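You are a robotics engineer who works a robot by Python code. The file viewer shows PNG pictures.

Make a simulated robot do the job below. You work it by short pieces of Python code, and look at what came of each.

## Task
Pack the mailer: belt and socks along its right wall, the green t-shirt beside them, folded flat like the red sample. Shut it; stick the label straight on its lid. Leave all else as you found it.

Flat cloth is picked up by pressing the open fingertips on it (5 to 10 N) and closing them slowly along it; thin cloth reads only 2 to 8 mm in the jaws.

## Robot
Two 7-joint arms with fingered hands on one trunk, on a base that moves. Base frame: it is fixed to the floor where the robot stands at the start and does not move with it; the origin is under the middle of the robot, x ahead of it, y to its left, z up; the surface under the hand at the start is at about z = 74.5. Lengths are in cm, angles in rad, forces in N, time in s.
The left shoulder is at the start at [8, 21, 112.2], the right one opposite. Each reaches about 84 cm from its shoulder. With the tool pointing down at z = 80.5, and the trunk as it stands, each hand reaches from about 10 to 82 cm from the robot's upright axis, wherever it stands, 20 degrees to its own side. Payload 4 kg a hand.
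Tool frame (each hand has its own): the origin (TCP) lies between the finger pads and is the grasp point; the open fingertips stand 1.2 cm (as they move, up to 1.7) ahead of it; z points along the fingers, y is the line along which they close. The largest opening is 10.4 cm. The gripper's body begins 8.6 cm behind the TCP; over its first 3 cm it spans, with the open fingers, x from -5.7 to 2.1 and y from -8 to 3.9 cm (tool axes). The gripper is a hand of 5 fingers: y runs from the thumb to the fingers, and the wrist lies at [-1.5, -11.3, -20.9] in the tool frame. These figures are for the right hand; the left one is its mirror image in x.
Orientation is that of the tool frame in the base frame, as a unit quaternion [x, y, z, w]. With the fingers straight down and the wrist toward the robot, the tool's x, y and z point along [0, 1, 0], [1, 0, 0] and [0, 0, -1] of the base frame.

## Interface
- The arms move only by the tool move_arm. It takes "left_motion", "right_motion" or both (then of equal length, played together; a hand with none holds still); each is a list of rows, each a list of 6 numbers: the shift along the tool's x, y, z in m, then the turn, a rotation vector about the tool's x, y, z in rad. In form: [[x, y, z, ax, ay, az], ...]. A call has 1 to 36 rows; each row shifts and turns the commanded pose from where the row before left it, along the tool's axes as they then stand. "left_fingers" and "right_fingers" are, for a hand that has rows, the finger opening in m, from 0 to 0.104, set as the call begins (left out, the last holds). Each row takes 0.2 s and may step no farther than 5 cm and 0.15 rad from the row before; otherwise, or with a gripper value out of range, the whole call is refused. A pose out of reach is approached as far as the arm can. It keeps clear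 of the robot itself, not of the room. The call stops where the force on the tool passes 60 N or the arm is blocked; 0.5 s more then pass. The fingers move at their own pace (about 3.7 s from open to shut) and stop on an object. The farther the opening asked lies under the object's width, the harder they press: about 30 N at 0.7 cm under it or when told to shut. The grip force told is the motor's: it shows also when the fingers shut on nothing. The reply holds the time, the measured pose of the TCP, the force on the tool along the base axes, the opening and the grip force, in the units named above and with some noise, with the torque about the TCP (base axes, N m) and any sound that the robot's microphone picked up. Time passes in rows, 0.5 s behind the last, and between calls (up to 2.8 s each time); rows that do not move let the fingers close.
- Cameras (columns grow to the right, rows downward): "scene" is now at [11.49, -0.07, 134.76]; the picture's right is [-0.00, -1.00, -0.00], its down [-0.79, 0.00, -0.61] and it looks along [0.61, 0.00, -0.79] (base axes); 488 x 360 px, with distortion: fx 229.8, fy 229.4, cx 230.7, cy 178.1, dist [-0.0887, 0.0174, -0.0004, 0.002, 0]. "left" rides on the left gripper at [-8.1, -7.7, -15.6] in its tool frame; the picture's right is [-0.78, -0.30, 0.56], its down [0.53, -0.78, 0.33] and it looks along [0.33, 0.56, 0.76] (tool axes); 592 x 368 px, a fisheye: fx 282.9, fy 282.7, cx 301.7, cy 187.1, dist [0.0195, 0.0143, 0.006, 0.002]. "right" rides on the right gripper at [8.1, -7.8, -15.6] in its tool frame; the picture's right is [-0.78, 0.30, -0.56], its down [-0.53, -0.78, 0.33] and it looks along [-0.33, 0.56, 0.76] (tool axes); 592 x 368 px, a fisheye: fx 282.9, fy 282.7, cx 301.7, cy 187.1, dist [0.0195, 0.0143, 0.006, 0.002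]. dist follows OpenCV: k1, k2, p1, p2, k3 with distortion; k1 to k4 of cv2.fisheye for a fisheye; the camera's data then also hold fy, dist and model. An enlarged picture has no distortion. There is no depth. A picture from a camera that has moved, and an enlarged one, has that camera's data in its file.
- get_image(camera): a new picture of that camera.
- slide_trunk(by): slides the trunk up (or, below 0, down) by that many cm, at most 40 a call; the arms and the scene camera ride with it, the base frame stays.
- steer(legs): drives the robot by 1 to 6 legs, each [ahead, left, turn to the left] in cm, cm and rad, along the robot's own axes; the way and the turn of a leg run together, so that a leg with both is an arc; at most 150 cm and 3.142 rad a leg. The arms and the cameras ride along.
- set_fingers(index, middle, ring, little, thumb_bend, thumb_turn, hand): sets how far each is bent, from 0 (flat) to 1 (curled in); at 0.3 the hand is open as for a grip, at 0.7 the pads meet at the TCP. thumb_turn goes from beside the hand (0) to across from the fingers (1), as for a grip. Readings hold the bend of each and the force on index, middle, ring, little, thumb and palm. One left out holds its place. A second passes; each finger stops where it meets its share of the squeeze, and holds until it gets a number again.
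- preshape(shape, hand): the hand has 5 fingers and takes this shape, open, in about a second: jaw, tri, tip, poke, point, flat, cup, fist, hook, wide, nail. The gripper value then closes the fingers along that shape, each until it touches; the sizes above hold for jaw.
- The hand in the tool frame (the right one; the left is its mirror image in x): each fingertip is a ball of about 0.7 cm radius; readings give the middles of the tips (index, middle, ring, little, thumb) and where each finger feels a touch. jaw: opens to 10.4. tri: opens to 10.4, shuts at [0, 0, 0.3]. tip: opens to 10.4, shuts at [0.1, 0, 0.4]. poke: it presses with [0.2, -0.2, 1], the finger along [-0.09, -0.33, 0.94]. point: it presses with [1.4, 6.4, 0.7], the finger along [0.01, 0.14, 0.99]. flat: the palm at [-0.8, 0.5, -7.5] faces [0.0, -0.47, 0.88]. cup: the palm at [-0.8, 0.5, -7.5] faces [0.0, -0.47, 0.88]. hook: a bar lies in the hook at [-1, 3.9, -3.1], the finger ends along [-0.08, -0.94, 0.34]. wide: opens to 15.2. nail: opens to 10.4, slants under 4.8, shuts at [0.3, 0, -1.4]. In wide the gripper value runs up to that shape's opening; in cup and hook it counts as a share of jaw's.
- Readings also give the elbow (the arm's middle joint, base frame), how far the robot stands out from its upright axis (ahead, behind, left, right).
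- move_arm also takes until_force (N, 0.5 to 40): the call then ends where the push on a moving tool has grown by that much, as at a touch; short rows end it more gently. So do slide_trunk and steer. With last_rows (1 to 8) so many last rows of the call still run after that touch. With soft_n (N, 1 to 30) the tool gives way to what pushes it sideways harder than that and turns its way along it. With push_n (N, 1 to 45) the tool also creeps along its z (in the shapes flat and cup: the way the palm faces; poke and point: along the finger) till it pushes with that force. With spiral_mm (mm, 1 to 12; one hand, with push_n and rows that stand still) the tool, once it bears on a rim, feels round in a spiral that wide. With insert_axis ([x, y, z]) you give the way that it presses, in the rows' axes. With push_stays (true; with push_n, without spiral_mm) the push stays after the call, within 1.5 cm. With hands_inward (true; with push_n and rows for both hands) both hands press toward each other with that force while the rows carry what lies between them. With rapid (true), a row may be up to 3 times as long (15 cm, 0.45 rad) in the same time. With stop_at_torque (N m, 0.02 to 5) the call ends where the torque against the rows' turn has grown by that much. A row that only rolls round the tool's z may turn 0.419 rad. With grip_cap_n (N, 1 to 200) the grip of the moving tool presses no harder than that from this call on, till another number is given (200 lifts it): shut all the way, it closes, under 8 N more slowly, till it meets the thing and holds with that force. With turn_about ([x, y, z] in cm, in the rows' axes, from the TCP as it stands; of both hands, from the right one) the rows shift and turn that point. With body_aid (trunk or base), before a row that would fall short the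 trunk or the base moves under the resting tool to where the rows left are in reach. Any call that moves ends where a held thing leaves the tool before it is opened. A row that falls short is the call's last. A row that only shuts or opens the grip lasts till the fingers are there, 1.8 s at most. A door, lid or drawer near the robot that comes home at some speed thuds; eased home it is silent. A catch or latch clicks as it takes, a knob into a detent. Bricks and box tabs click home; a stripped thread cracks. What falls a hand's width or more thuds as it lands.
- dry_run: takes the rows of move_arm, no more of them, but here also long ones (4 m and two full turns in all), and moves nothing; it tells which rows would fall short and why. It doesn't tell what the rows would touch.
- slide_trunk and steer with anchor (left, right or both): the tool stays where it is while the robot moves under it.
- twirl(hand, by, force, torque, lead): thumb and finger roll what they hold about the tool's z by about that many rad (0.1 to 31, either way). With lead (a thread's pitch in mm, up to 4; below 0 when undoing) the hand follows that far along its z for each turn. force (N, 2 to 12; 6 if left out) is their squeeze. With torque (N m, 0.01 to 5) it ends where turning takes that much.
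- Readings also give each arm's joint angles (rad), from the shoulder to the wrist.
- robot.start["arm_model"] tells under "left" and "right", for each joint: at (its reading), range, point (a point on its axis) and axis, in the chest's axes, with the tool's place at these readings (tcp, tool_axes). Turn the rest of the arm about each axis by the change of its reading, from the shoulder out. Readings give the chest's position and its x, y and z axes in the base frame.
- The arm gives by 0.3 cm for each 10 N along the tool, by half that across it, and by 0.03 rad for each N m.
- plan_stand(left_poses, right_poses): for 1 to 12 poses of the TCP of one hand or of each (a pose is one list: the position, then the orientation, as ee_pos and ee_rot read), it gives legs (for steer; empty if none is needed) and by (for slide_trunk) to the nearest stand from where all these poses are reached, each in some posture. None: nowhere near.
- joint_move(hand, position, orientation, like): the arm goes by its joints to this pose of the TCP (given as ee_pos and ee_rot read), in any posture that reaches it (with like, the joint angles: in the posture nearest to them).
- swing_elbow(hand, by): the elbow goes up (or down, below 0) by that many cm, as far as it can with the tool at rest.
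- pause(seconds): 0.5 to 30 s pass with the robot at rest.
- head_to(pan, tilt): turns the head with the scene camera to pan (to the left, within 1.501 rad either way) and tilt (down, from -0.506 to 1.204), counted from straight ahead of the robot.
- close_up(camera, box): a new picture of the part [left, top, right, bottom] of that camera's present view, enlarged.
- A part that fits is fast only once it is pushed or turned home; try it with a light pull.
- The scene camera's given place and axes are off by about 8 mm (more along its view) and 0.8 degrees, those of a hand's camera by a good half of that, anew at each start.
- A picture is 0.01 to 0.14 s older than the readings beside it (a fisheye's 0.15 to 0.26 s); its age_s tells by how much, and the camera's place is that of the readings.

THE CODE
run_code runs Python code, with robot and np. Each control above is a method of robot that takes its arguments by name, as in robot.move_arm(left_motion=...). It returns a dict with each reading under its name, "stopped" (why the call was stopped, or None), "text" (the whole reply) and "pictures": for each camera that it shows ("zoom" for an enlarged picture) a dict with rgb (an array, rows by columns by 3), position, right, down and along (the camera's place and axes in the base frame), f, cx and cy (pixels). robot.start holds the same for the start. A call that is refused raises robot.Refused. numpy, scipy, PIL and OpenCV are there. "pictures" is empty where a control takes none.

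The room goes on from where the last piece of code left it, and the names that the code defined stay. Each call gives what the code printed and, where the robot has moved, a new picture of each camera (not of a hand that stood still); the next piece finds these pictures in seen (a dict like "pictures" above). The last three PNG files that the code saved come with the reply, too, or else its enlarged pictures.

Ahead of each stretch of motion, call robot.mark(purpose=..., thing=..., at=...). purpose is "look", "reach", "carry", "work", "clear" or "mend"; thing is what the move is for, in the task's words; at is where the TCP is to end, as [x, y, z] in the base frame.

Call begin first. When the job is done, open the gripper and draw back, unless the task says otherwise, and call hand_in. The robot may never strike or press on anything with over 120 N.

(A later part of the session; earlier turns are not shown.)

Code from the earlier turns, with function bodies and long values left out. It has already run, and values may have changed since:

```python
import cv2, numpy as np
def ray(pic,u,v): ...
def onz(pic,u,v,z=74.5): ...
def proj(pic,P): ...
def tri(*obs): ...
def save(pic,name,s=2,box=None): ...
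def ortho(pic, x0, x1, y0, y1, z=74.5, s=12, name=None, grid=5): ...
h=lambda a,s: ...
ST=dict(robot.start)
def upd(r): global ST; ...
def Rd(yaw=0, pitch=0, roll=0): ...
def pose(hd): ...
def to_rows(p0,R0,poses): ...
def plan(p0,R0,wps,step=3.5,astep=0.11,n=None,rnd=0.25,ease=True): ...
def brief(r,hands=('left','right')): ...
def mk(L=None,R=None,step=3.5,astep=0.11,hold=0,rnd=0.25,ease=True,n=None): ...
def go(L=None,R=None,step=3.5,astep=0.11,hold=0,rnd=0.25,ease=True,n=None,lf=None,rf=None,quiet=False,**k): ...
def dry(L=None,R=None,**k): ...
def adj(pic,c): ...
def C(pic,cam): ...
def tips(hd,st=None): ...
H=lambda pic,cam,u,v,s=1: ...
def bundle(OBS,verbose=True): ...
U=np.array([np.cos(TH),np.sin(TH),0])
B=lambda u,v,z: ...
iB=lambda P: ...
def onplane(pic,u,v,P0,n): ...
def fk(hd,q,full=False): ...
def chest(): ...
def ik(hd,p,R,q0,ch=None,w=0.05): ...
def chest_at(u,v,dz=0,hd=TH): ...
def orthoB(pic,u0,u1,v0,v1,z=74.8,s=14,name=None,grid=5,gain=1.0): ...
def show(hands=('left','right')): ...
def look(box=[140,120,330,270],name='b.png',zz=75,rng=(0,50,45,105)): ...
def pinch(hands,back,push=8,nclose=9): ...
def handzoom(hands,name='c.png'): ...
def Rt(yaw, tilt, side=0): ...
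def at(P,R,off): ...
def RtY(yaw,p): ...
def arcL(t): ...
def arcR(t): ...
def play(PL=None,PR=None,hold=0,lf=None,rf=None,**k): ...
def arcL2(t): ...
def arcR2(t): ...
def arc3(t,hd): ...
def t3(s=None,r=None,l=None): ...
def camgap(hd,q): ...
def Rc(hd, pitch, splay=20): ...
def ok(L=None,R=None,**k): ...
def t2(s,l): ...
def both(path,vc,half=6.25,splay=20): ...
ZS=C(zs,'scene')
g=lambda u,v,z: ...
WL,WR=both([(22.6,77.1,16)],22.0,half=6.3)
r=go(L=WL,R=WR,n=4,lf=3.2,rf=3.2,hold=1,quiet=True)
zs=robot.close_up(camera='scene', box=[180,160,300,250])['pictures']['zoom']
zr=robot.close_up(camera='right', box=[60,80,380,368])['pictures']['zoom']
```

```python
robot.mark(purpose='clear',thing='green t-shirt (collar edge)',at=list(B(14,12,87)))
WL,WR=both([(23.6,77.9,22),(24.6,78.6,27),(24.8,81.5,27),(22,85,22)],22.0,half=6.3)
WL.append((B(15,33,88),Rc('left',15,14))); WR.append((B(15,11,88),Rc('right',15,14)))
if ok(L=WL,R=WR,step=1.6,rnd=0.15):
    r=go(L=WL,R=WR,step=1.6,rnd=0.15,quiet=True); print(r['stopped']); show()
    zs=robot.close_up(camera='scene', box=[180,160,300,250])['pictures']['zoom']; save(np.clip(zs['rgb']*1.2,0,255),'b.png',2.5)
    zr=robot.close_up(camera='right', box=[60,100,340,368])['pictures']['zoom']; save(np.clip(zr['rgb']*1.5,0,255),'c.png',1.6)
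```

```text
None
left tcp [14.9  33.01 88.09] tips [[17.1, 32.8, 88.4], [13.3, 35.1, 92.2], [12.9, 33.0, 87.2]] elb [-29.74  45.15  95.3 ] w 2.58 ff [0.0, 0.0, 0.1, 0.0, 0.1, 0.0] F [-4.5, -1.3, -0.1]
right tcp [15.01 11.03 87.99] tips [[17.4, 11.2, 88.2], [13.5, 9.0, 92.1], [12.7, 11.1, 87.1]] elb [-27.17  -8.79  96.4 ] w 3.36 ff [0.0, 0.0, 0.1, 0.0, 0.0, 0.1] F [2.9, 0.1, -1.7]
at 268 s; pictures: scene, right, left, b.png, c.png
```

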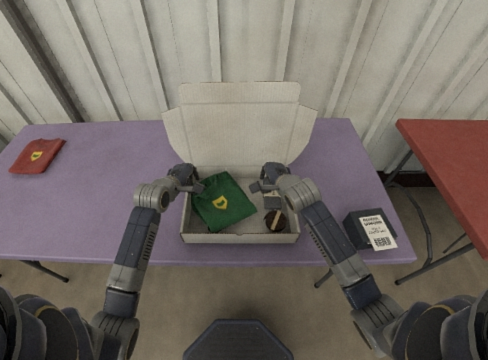

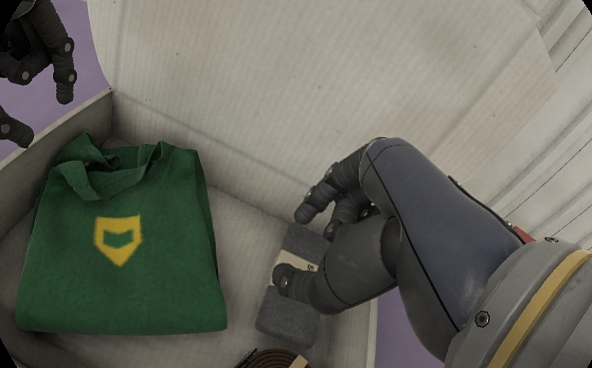

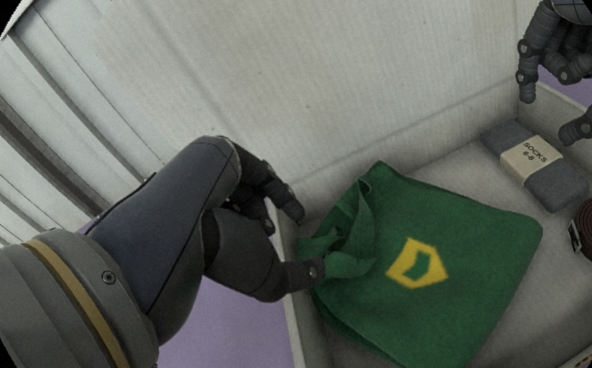

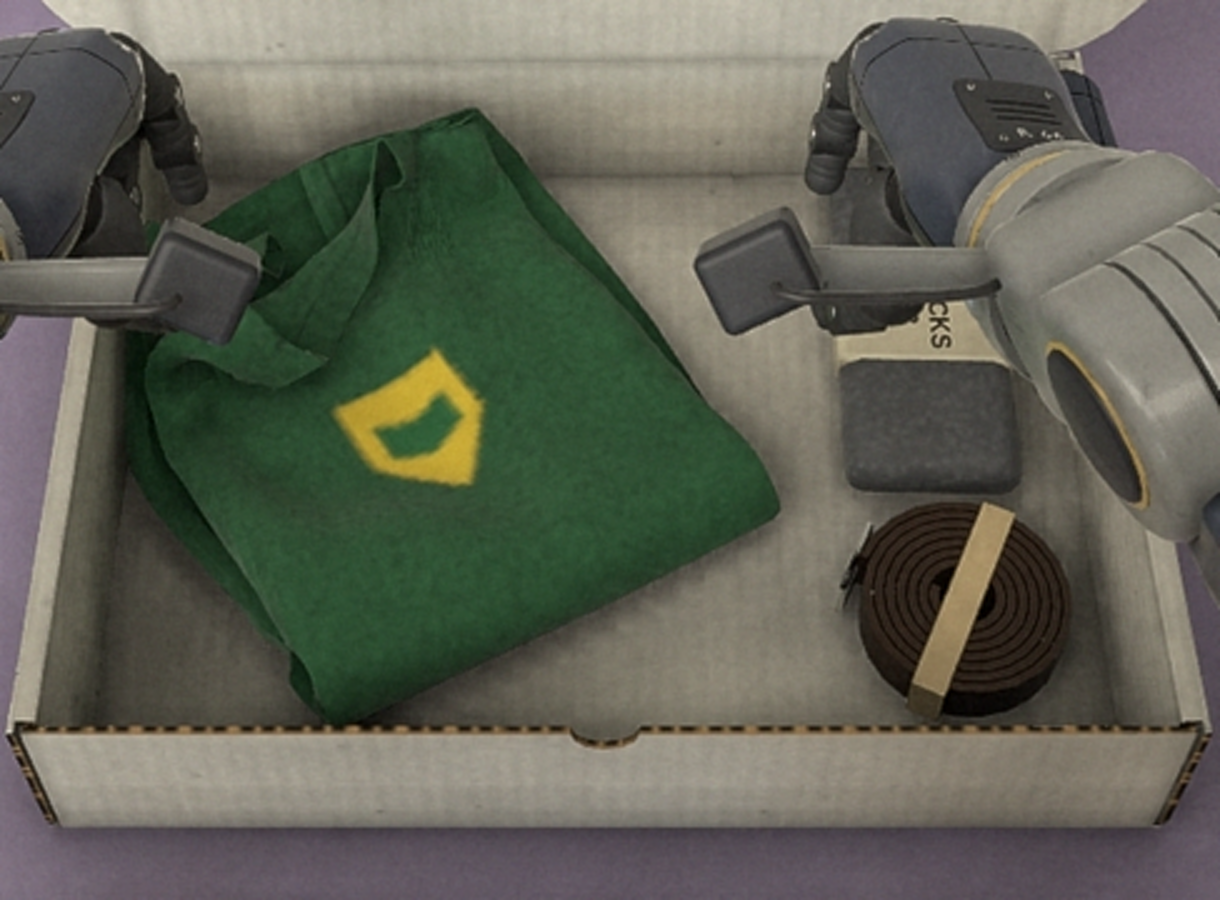

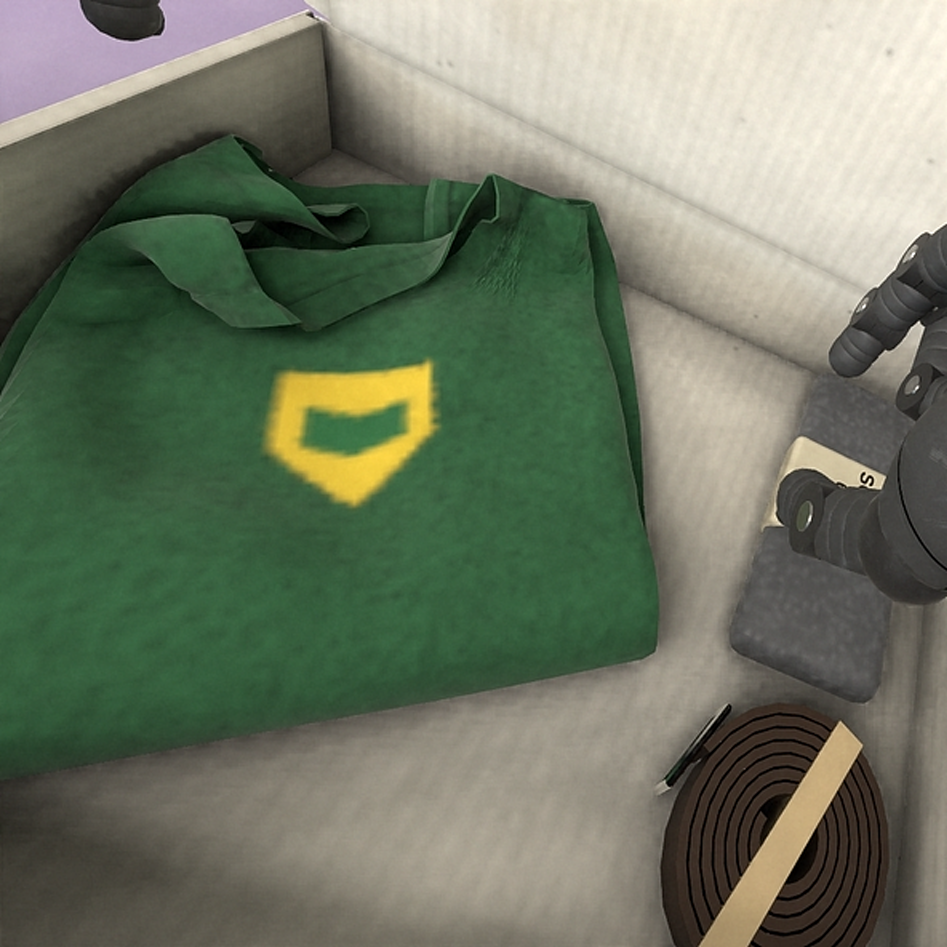

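```python
S22=dict(seen); ZS=C(zs,'scene'); ZR=C(zr,'right'); L22=C(S22['left'],'left')
g=lambda u,v,z:iB(onz(ZS,h(u,2.5),h(v,2.5),z))
print('fold L',g(325,722,75.8),'fold R',g(780,515,75.8),'shoulder R',g(478,110,76),'crest',g(420,425,77.3))
def t2(s,r):
    P,e=tri((ZS,h(s[0],2.5),h(s[1],2.5)),(ZR,h(r[0],1.6),h(r[1],1.6))); return iB(P),e
print('crest tip',t2((471,485),(355,506)),'crest TR',t2((435,350),(429,360)),'curl tip',t2((328,358),(303,323)),'curl2',t2((280,386),(235,326)),'collar R',t2((384,141),(492,176)),'sh R',t2((478,110),(597,205)))
orthoB(ZS,-2,32,-2,40,z=76.5,s=24,grid=2,gain=1.4,name='a.png')
zl=robot.close_up(camera='left', box=[280,140,440,330])['pictures']['zoom']; save(np.clip(zl['rgb']*1.7,0,255),'b.png',1.6)
```

```text
fold L [ 2.78 28.24 75.8 ] fold R [10.94 12.04 75.8 ] shoulder R [30.22 23.5  76.  ] crest [13.88 25.28 77.3 ]
crest tip (array([12.13, 23.5 , 76.24]), [0.19, 0.19]) crest TR (array([17.93, 24.94, 76.67]), [0.24, 0.24]) curl tip (array([16.74, 28.87, 77.79]), [0.17, 0.17]) curl2 (array([15.89, 30.68, 77.22]), [0.2, 0.2]) collar R (array([24.6 , 26.81, 81.1 ]), [0.19, 0.19]) sh R (array([27.58, 23.23, 79.44]), [0.22, 0.22])
at 268 s; pictures: a.png, b.png
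```

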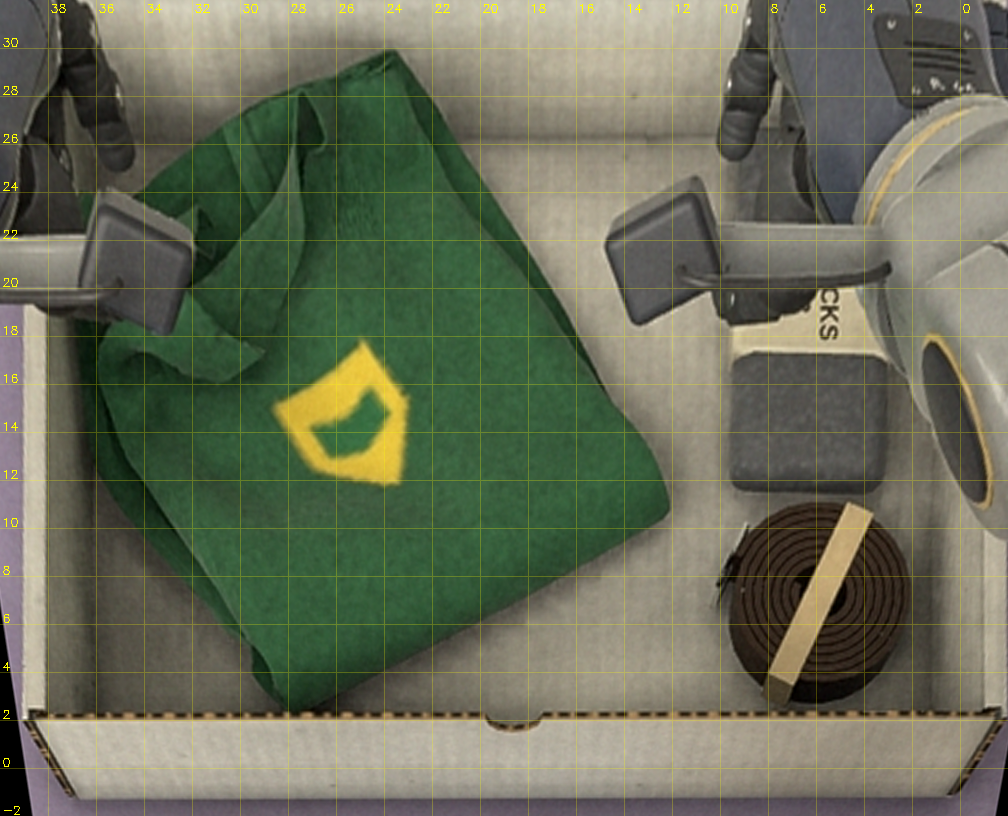

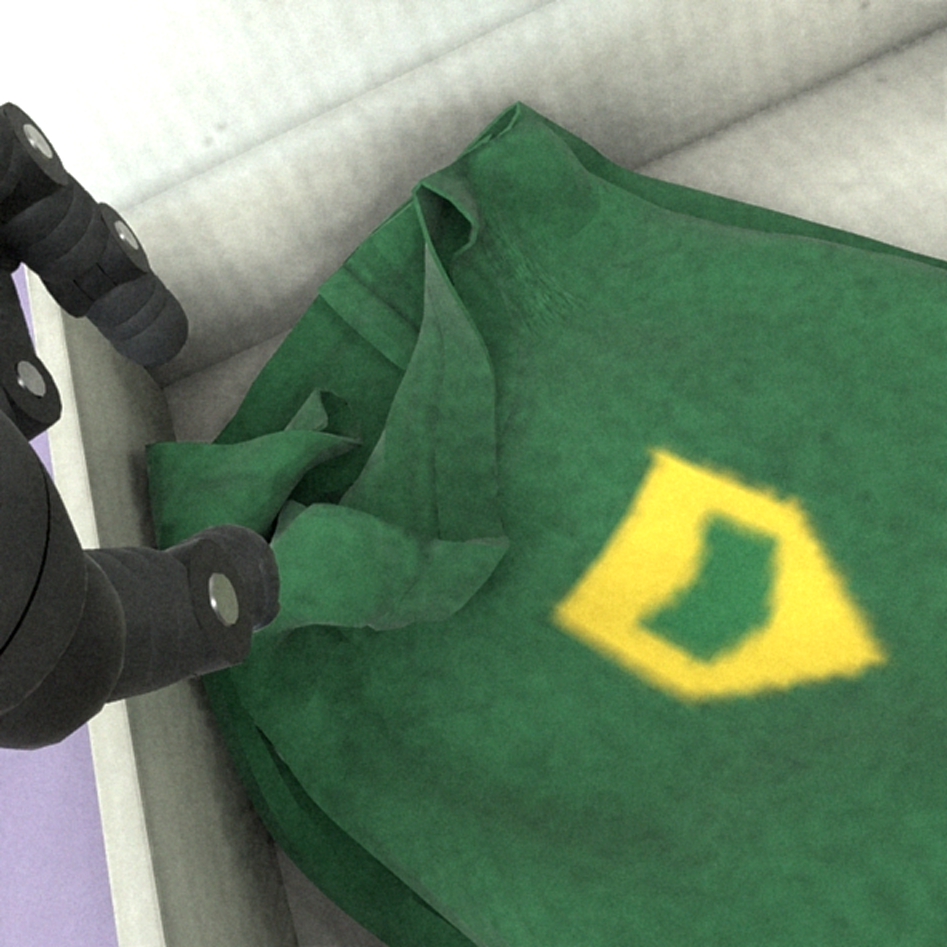

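```python
Ra=RtY(112,0.8); Re=RtY(85,0.8)
for p,R in ((B(13,21.3,76.7),Ra),(B(8.7,19.3,76.7),Re)):
    q,e,pts=ik('right',p,R,np.array(ST['right_joint angles'])); print(q,round(e,2),camgap('right',q),iB(pts[3]))
robot.mark(purpose='mend',thing='green t-shirt (turned in the box)',at=list(B(8.7,19.3,76.7)))
r=upd(robot.preshape(shape='jaw',hand='right'))
WR=[(B(13,17,86),RtY(60,6)),(B(13,21,82),Ra),(B(13,21.3,77.6),Ra)]; WL=[(B(12,42,91),RtY(-35,15))]
if ok(L=WL,R=WR,astep=0.13,step=2.6):
    r=go(L=WL,R=WR,astep=0.13,step=2.6,quiet=True); print(r['stopped'])
    r=upd(robot.move_arm(right_motion=[[0]*6]*6,push_n=4)); show()
```

```text
[-0.23  1.09 -0.28  0.03  0.96 -1.29 -1.97] 0.41 9.475539996561363 [ -8.78   3.95 109.02]
[ 0.22  0.66 -0.89  0.94  1.13 -1.12 -1.21] 0.0 10.190642466187548 [-17.16  -6.64 100.33]
None
left tcp [12.04 42.07 91.01] tips [[13.8, 40.7, 91.2], [11.2, 43.7, 95.5], [10.2, 43.4, 90.1]] elb [-28.51  50.42  96.8 ] w 2.9 ff [0.0, 0.0, 0.1, 0.0, 0.0, 0.0] F [-2.4, -0.6, 2.3]
right tcp [12.9  21.19 77.2 ] tips [[10.1, 26.5, 77.0], [11.6, 27.1, 76.9], [15.2, 15.7, 77.0]] elb [ -7.81   2.58 110.3 ] w 10.15 ff [0.0, 0.1, 0.1, 0.0, 0.0, 0.0] F [1.5, -1.8, 0.9]
at 274 s; pictures: scene, right, left
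```

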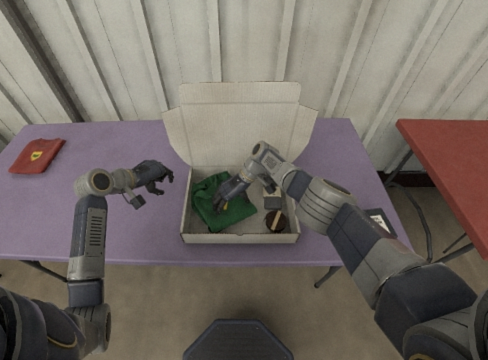

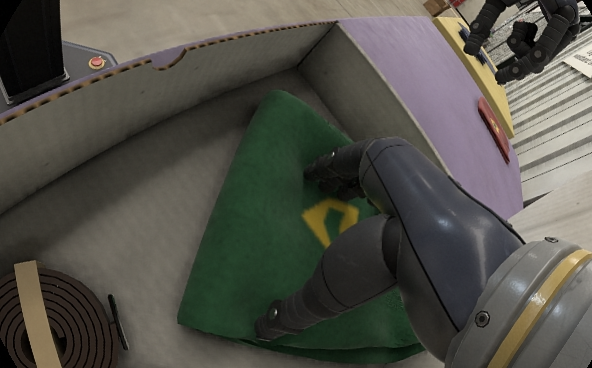

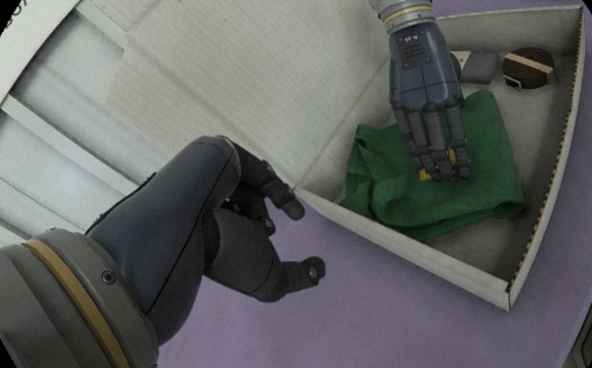

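```python
import inspect
r=robot.close_up(camera='scene',box=[180,160,300,250])
pic=r['pictures']['zoom']
from PIL import Image
Image.fromarray(pic['rgb']).save('a.png')
r2=robot.get_image(camera='scene')
Image.fromarray(r2['pictures']['scene']['rgb']).resize((976,720),Image.LANCZOS).save('b.png')
r3=robot.get_image(camera='right')
Image.fromarray(r3['pictures']['right']['rgb']).resize((1184,736),Image.LANCZOS).save('c.png')
print(r3['text'])
```

```text
taken
at 275 s; pictures: a.png, b.png, c.png
```

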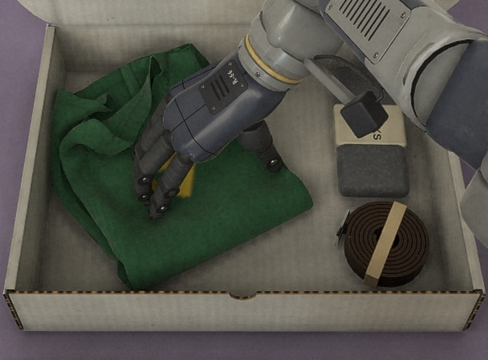

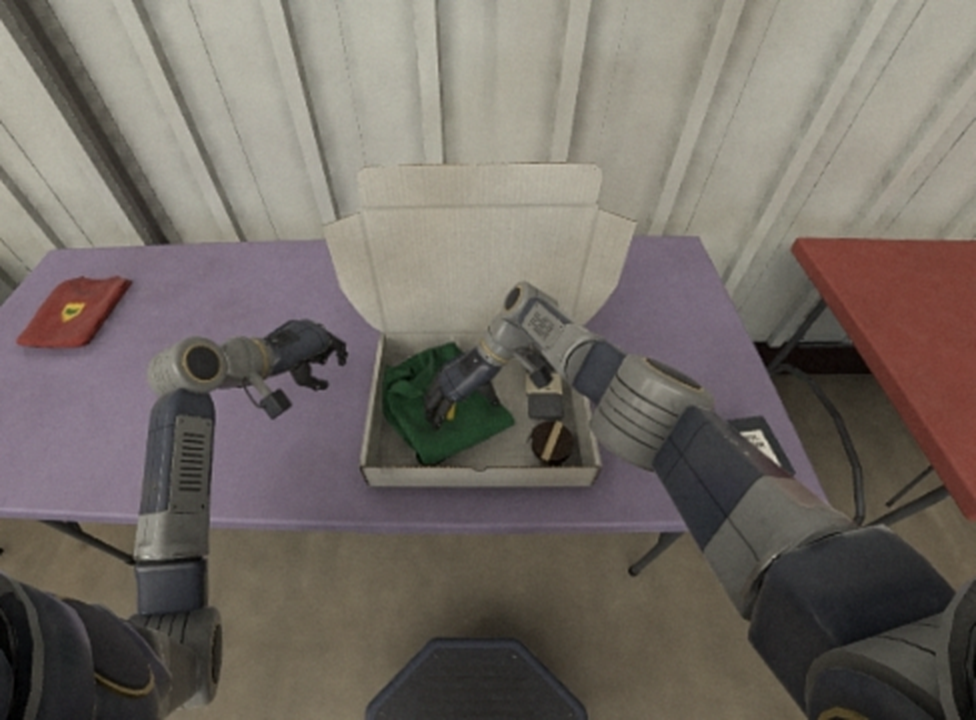

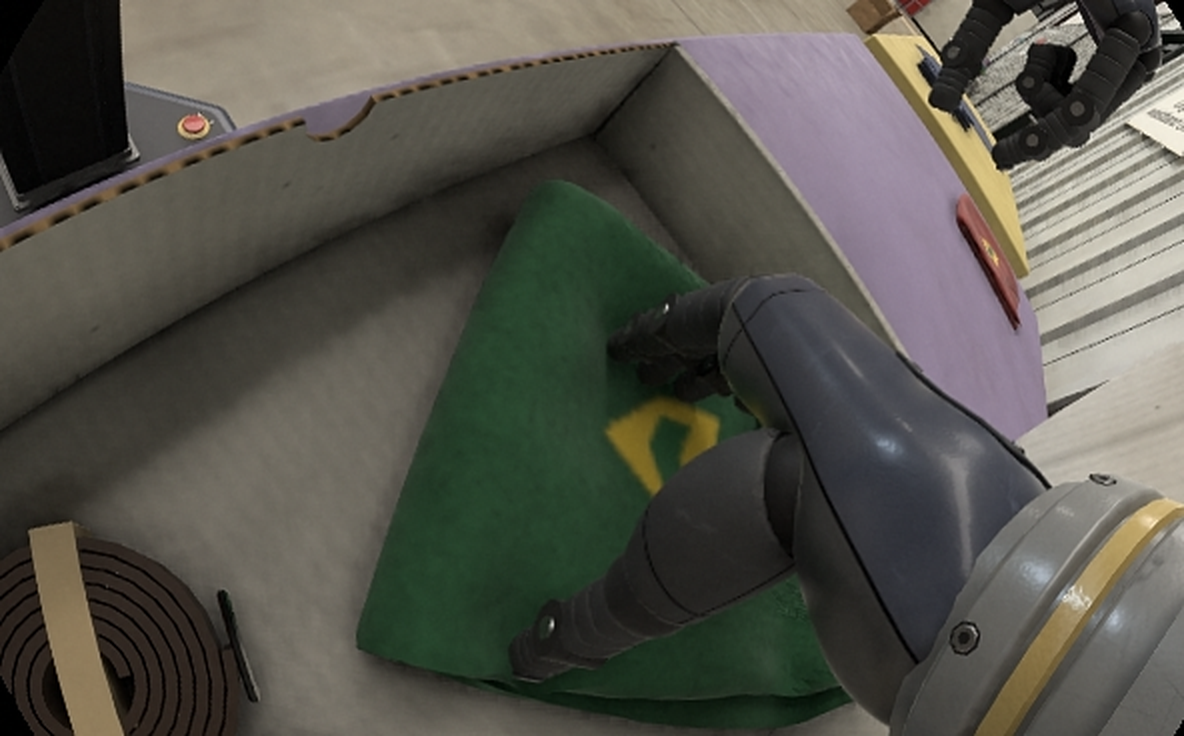

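```python
show()
Ra=RtY(112,0.8); Re=RtY(85,0.8)
print(ok(R=[(B(12.9,21.2,76.4),Ra),(B(8.7,19.3,76.2),Re)],step=1.6,astep=0.09))
print(ST.keys())
```

```text
left tcp [12.04 42.07 91.01] tips [[13.8, 40.7, 91.2], [11.2, 43.7, 95.5], [10.2, 43.4, 90.1]] elb [-28.51  50.42  96.8 ] w 2.9 ff [0.0, 0.0, 0.1, 0.0, 0.0, 0.0] F [-2.4, -0.6, 2.3]
right tcp [12.9  21.19 77.2 ] tips [[10.1, 26.5, 77.0], [11.6, 27.1, 76.9], [15.2, 15.7, 77.0]] elb [ -7.81   2.58 110.3 ] w 10.15 ff [0.0, 0.1, 0.1, 0.0, 0.0, 0.0] F [1.5, -1.8, 0.9]
True
dict_keys(['stopped', 'text', 'clock', 'left_ee_pos', 'left_ee_rot', 'left_wrist_force', 'left_wrist_torque', 'left_width', 'left_gripper_force', 'left_shape', 'left_bend', 'left_finger forces', 'left_fingertips', 'left_joint angles', 'left_elbow', 'right_ee_pos', 'right_ee_rot', 'right_wrist_force', 'right_wrist_torque', 'right_width', 'right_gripper_force', 'right_shape', 'right_bend', 'right_finger forces', 'right_fingertips', 'right_joint angles', 'right_elbow', 'trunk travel left (down, up)', 'robot x, y, heading', 'stands out', 'chest position', 'chest axes', 'head pan, tilt', 'pictures', 'arm_model', "right joints allow a turn about the tool's z of", 'left_mean force', 'right_mean force', 'right_touch', 'right hand out of reach, approached as far as the arm can', "left joints allow a turn about the tool's z of", 'left hand out of reach, approached as far as the arm can'])
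at 275 s; pictures: scene
```

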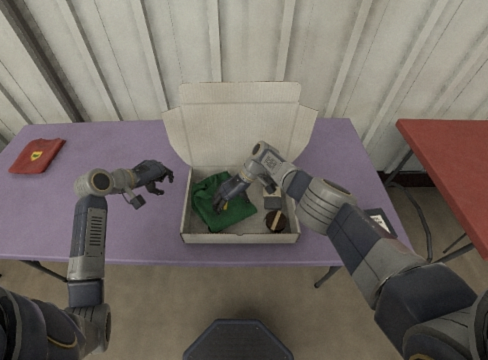

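```python
robot.mark(purpose='mend',thing='green t-shirt',at=B(8.7,19.3,76.5).tolist())
r=go(R=[(B(12.9,21.2,76.5),Ra)],step=0.4,hold=1,quiet=True); print(r['stopped']); show(['right']); print(r['text'][-600:])
```

```text
None
right tcp [12.85 21.21 76.87] tips [[10.1, 26.4, 76.8], [11.6, 27.2, 76.5], [15.2, 15.6, 76.7]] elb [ -7.88   2.46 110.1 ] w 10.15 ff [0.1, 0.1, 0.0, 0.0, 0.1, 0.0] F [0.1, -0.4, 1.3]
1]]
right_joint angles: [-0.209, 1.094, -1.047, 0.042, 1.714, -1.288, -1.967]
right_elbow: [42.6, -10.3, 110.1]
right hand out of reach, approached as far as the arm can: row 3 (row 3: joint 4 at its end (1 is at the shoulder); short by 0.4 cm and 0.0 rad)
right joints allow a turn about the tool's z of: [3.142, 0.0]
trunk travel left (down, up): [-62.2, 21.8]
robot x, y, heading: [13.16, 13.21, -0.21]
stands out: [65.0, 27.0, 38.0, 29.0]
chest position: [13.26, 13.66, 124.7]
chest axes: [[0.9782, -0.2078, -0.0026], [0.2078, 0.9782, -0.0006], [0.0027, 0.0001, 1.0]]
head pan, tilt: [0.0, 0.911]
at 276 s; pictures: scene, right
```

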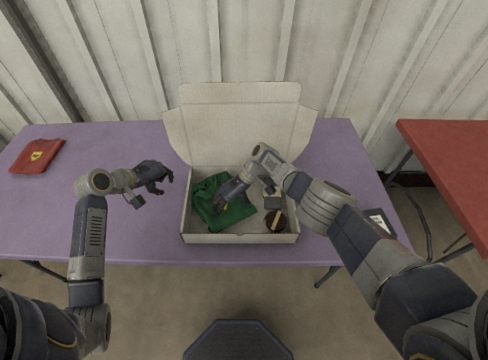

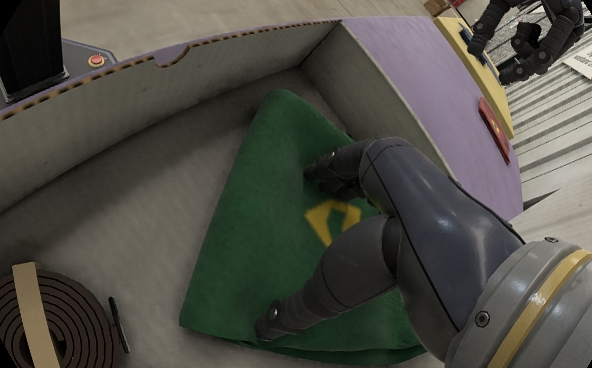

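```python
r=upd(robot.slide_trunk(by=-5,anchor='both')); print(r['stopped']); show()
r=go(R=[(B(12.9,21.2,76.45),Ra)],step=0.4,hold=1,quiet=True); print(r['stopped']); show(['right'])
```

```text
None
left tcp [12.   42.08 91.08] tips [[13.8, 40.7, 91.3], [11.2, 43.7, 95.6], [10.1, 43.4, 90.1]] elb [-26.73  52.64  93.  ] w 2.9 ff [0.0, 0.0, 0.0, 0.0, 0.0, 0.0] F [-3.1, 2.5, 1.6]
right tcp [12.77 21.2  76.88] tips [[10.4, 25.5, 76.5], [11.5, 27.1, 76.5], [14.8, 16.0, 76.6]] elb [ -7.82  -2.63 104.7 ] w 9.08 ff [0.0, 0.1, 0.0, 0.1, 0.1, 0.0] F [2.8, -0.3, 0.9]
None
right tcp [12.85 21.16 76.67] tips [[10.4, 25.6, 76.3], [11.6, 27.1, 76.4], [14.8, 15.9, 76.4]] elb [ -7.65  -1.98 105.  ] w 9.11 ff [0.0, 0.0, 0.1, 0.0, 0.1, 0.1] F [2.4, -0.7, 4.9]
at 280 s; pictures: scene, right
```

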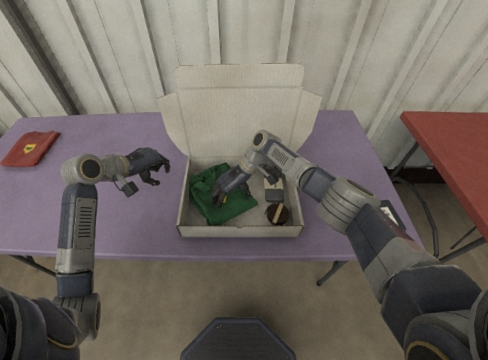

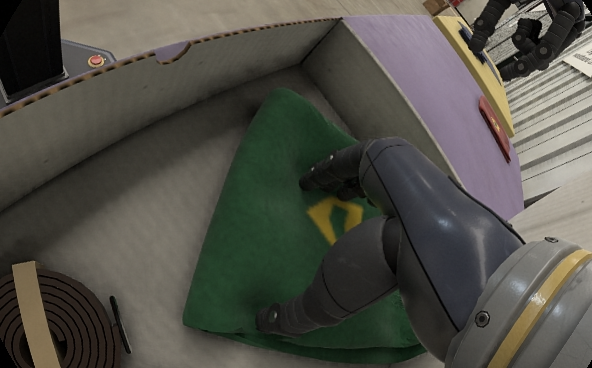

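```python
W=[(B(8.9,19.4,76.62),Re)]
if ok(R=W,step=1.2,astep=0.07):
    r=go(R=W,step=1.2,astep=0.07,quiet=True); print(r['stopped']); show(['right'])
sc=look(box=[170,150,310,250],rng=(-3,32,-3,41),zz=76.5)
```

```text
None
right tcp [ 8.99 19.47 76.68] tips [[8.9, 24.6, 76.3], [10.6, 25.3, 76.4], [8.4, 14.0, 76.4]] elb [-14.13 -11.44  99.4 ] w 9.02 ff [0.0, 0.0, 0.0, 0.1, 0.0, 0.0] F [3.2, 0.5, 4.3]
at 285 s; pictures: scene, right, b.png, a.png
```

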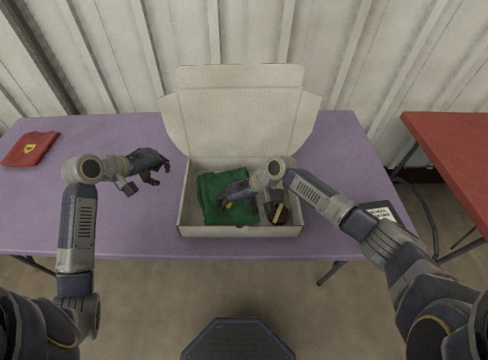

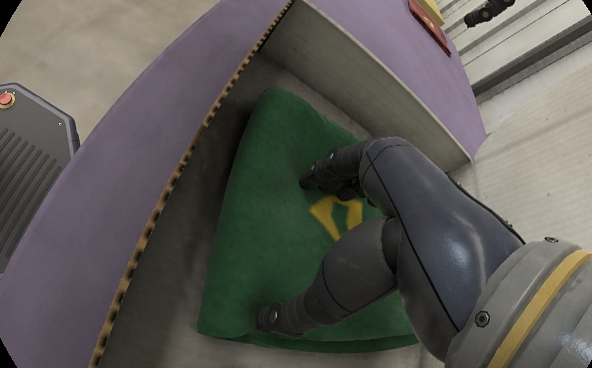

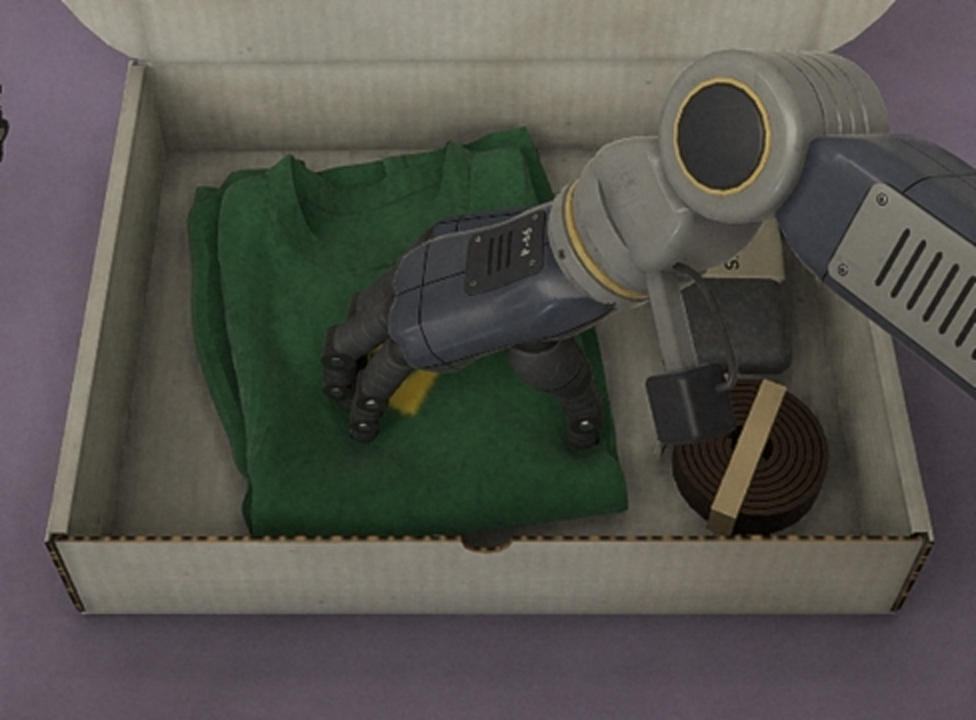

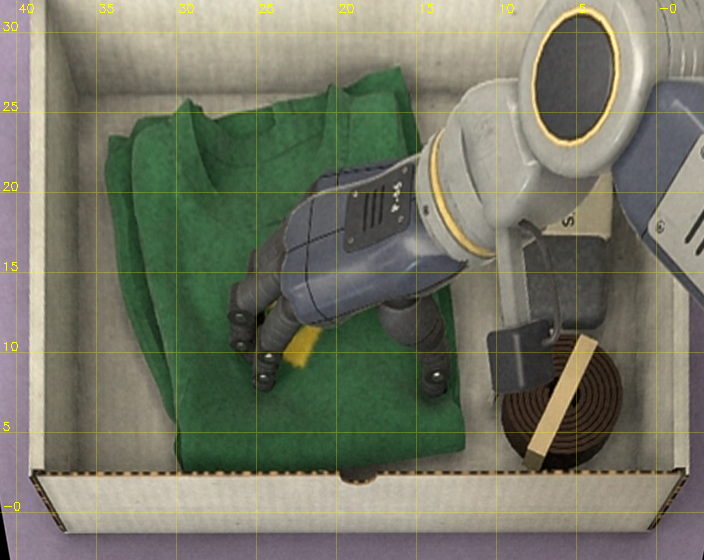

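```python
rc=C(seen['right'],'right')
orthoB(rc,-3,32,-3,41,z=76.0,s=16,name='a.png',gain=1.8)
for px in [(272,87),(245,115),(225,180),(212,245),(198,333)]:
    print(px,[iB(onz(rc,*px,z)).round(1).tolist() for z in (75.5,76.3)])
print(iB(rc['position']))
```

```text
(272, 87) [[3.3, 32.2, 75.5], [3.2, 31.3, 76.3]]
(245, 115) [[2.4, 27.6, 75.5], [2.2, 26.8, 76.3]]
(225, 180) [[3.1, 21.7, 75.5], [2.9, 21.2, 76.3]]
(212, 245) [[3.9, 17.2, 75.5], [3.7, 17.0, 76.3]]
(198, 333) [[4.8, 11.9, 75.5], [4.5, 12.0, 76.3]]
[ 0.03 12.42 92.07]
at 285 s; pictures: a.png
```

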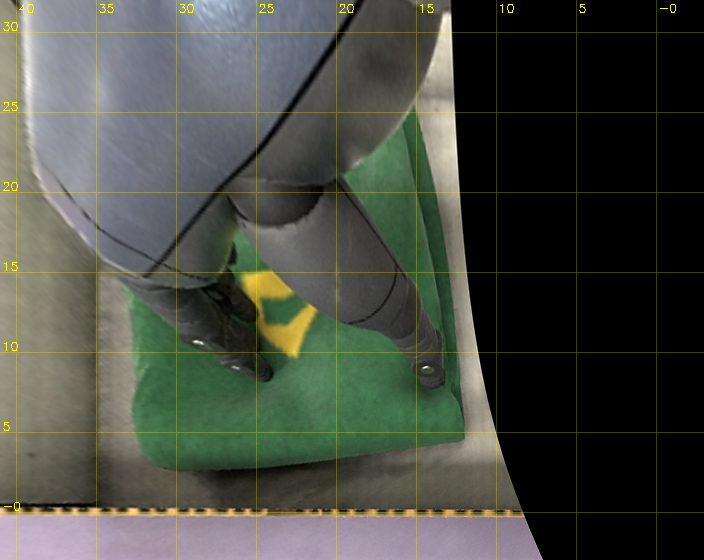

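```python
robot.mark(purpose='mend',thing='green t-shirt',at=B(8.5,18.5,76.6).tolist())
Rf=RtY(75.5,0.8)
W=[(B(8.5,18.5,76.62),Rf)]
if ok(R=W,step=0.6,astep=0.05):
    r=go(R=W,step=0.6,astep=0.05,quiet=True); print(r['stopped']); show(['right'])
sc=look(box=[170,150,310,250],rng=(-3,32,-3,41),zz=76.5)
```

```text
None
right tcp [ 8.4 18.5 76.6] tips [[9.1, 23.5, 76.1], [10.9, 23.9, 76.3], [7.0, 13.2, 76.4]] elb [-16.14 -12.58  98.3 ] w 8.96 ff [0.0, 0.1, 0.1, 0.1, 0.0, 0.0] F [1.4, 3.0, 1.9]
at 286 s; pictures: scene, right, b.png, a.png
```

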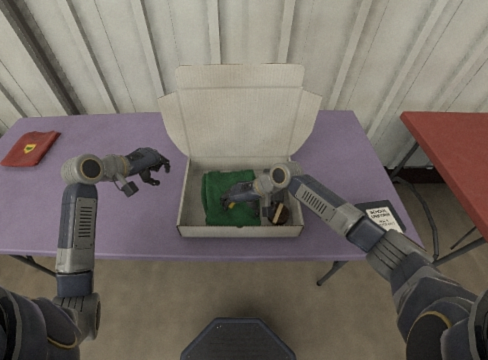

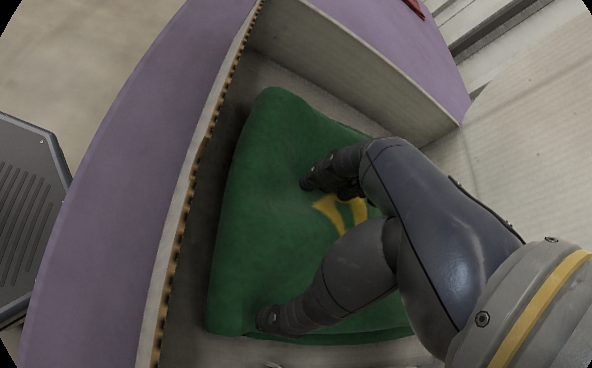

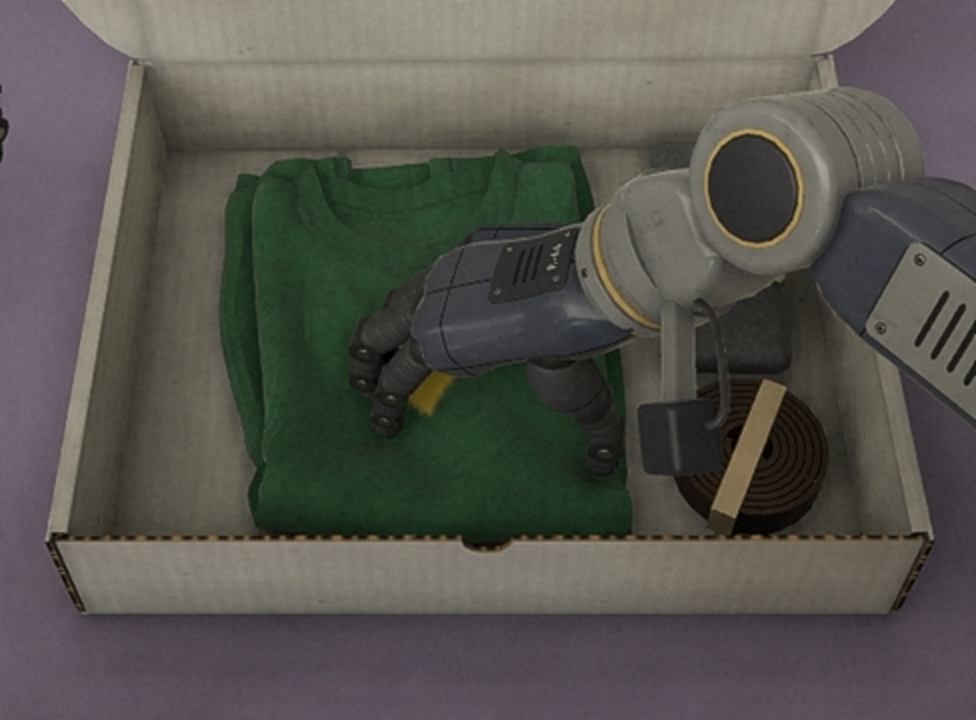

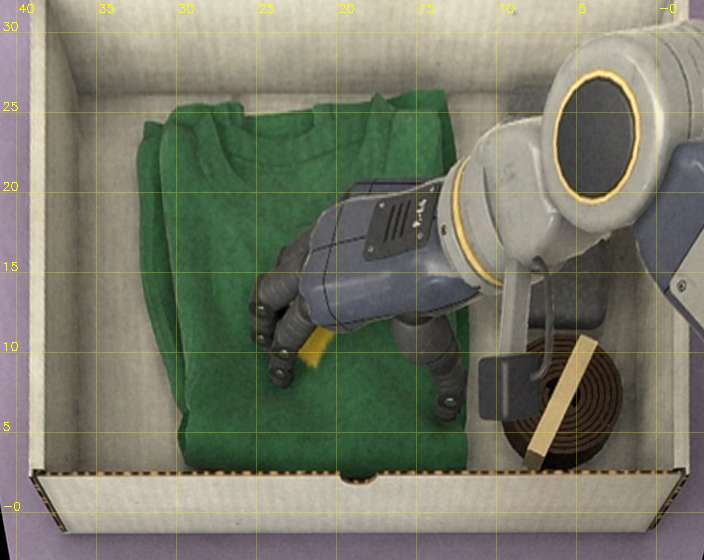

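```python
zl=robot.close_up(camera='scene',box=[145,50,335,190])['pictures']['zoom']; save(zl,'a.png',2); zlc=C(zl,'scene')
lp=robot.get_image(camera='left')['pictures']['left']; save(lp,'b.png',2); lpc=C(lp,'left')
rp=robot.get_image(camera='right')['pictures']['right']; rpc=C(rp,'right')
orthoB(rpc,-3,32,-3,41,z=76.0,s=16,name='c.png',gain=1.8)
print(zl['rgb'].shape, iB(zlc['position']), iB(lpc['position']))
```

```text
(360, 488, 3) [-30.92  20.24 143.52] [ -2.28  41.87 104.15]
at 289 s; pictures: a.png, b.png, c.png
```

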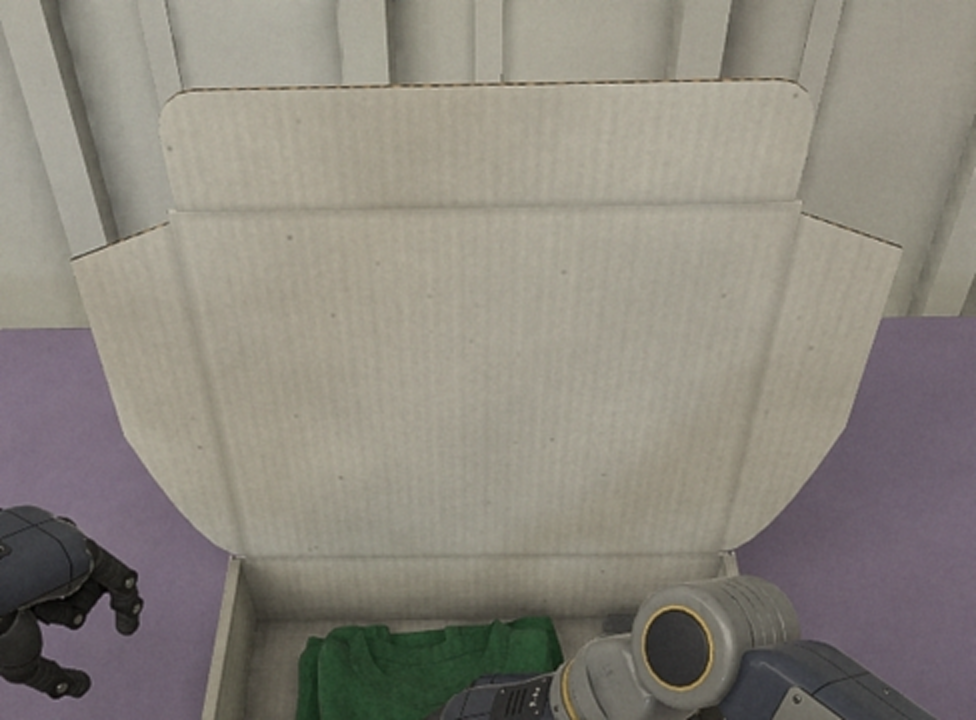

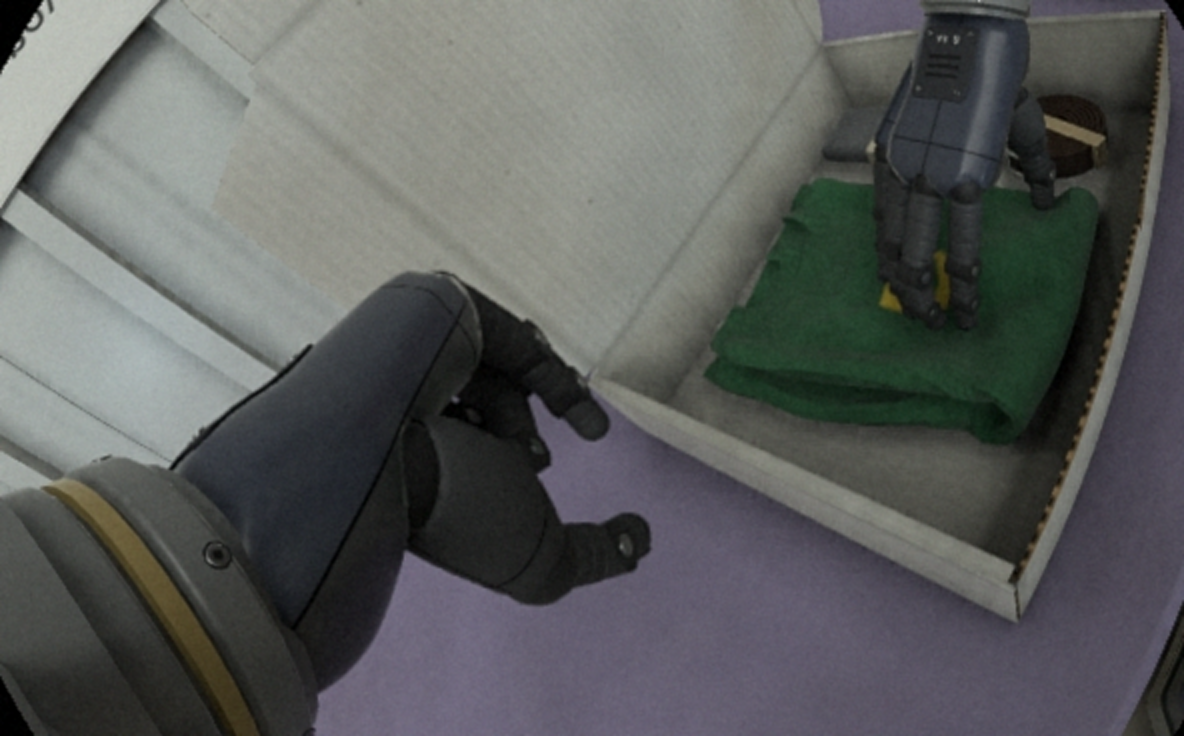

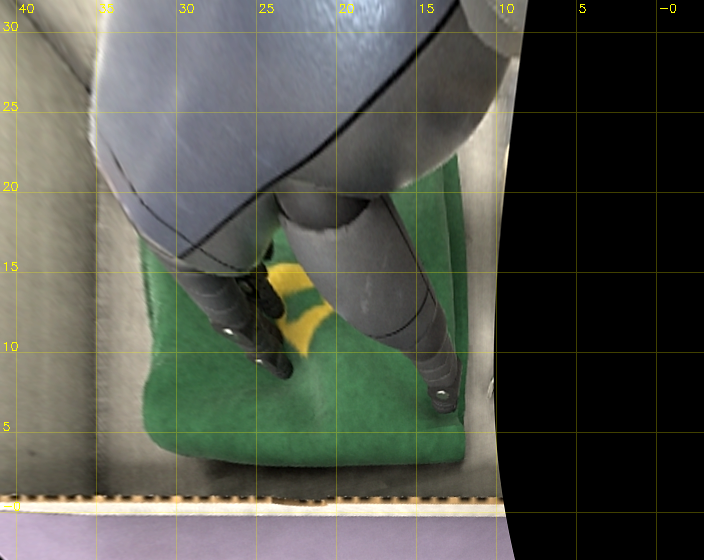

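```python
pts={'lidTL':((170,210),(252,70)),'flapTin':((168,222),(248,100)),'flapTout':((72,259),(212,213)),'hingeL':((235,555),(592,375)),'hingeR':((728,553),(823,43))}
for k,(a,b) in pts.items():
    P,e=tri((zlc,h(a[0],2),h(a[1],2)),(lpc,h(b[0],2),h(b[1],2))); print(k,iB(P),e)
for nm,px in dict(lidTL=(170,210),lidTR=(801,202),fLin=(168,222),fLout=(72,259),kneeL=(125,435),L2=(160,490),L3=(200,538),fRin=(802,214),fRout=(902,247),kneeR=(846,428),R2=(800,495),R3=(760,537),tuckL=(160,120),tuckTL=(190,90),tuckTR=(790,79),tuckR=(812,105),hL=(235,555),hR=(728,553)).items():
    print(nm,iB(onplane(zlc,h(px[0],2),h(px[1],2),B(28.4,0,81.7),U)).round(1))
```

```text
lidTL [ 28.31  36.46 109.46] [0.13, 0.13]
flapTin [ 29.08  37.27 108.49] [0.26, 0.26]
flapTout [ 28.56  43.02 106.35] [0.01, 0.01]
hingeL [27.38 37.08 82.52] [0.03, 0.03]
hingeR [28.05  0.32 82.04] [0.18, 0.18]
lidTL [ 28.4  36.6 109.5]
lidTR [ 28.4   1.2 109.6]
fLin [ 28.4  36.9 108.7]
fLout [ 28.4  43.  106.5]
kneeL [28.4 43.  93.2]
L2 [28.4 41.7 88.1]
L3 [28.4 39.7 83.3]
fRin [ 28.4   1.  108.9]
fRout [ 28.4  -5.2 106.8]
kneeR [28.4 -5.5 93.4]
R2 [28.4 -3.9 87.3]
R3 [28.4 -1.9 83.1]
tuckL [ 28.4  36.1 114.6]
tuckTL [ 28.4  34.2 116.1]
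tuckTR [ 28.4   3.4 116.3]
tuckR [ 28.4   1.9 115. ]
hL [28.4 37.4 81.4]
hR [28.4  0.1 81.4]
at 289 s; pictures: none, as the robot has not moved
```

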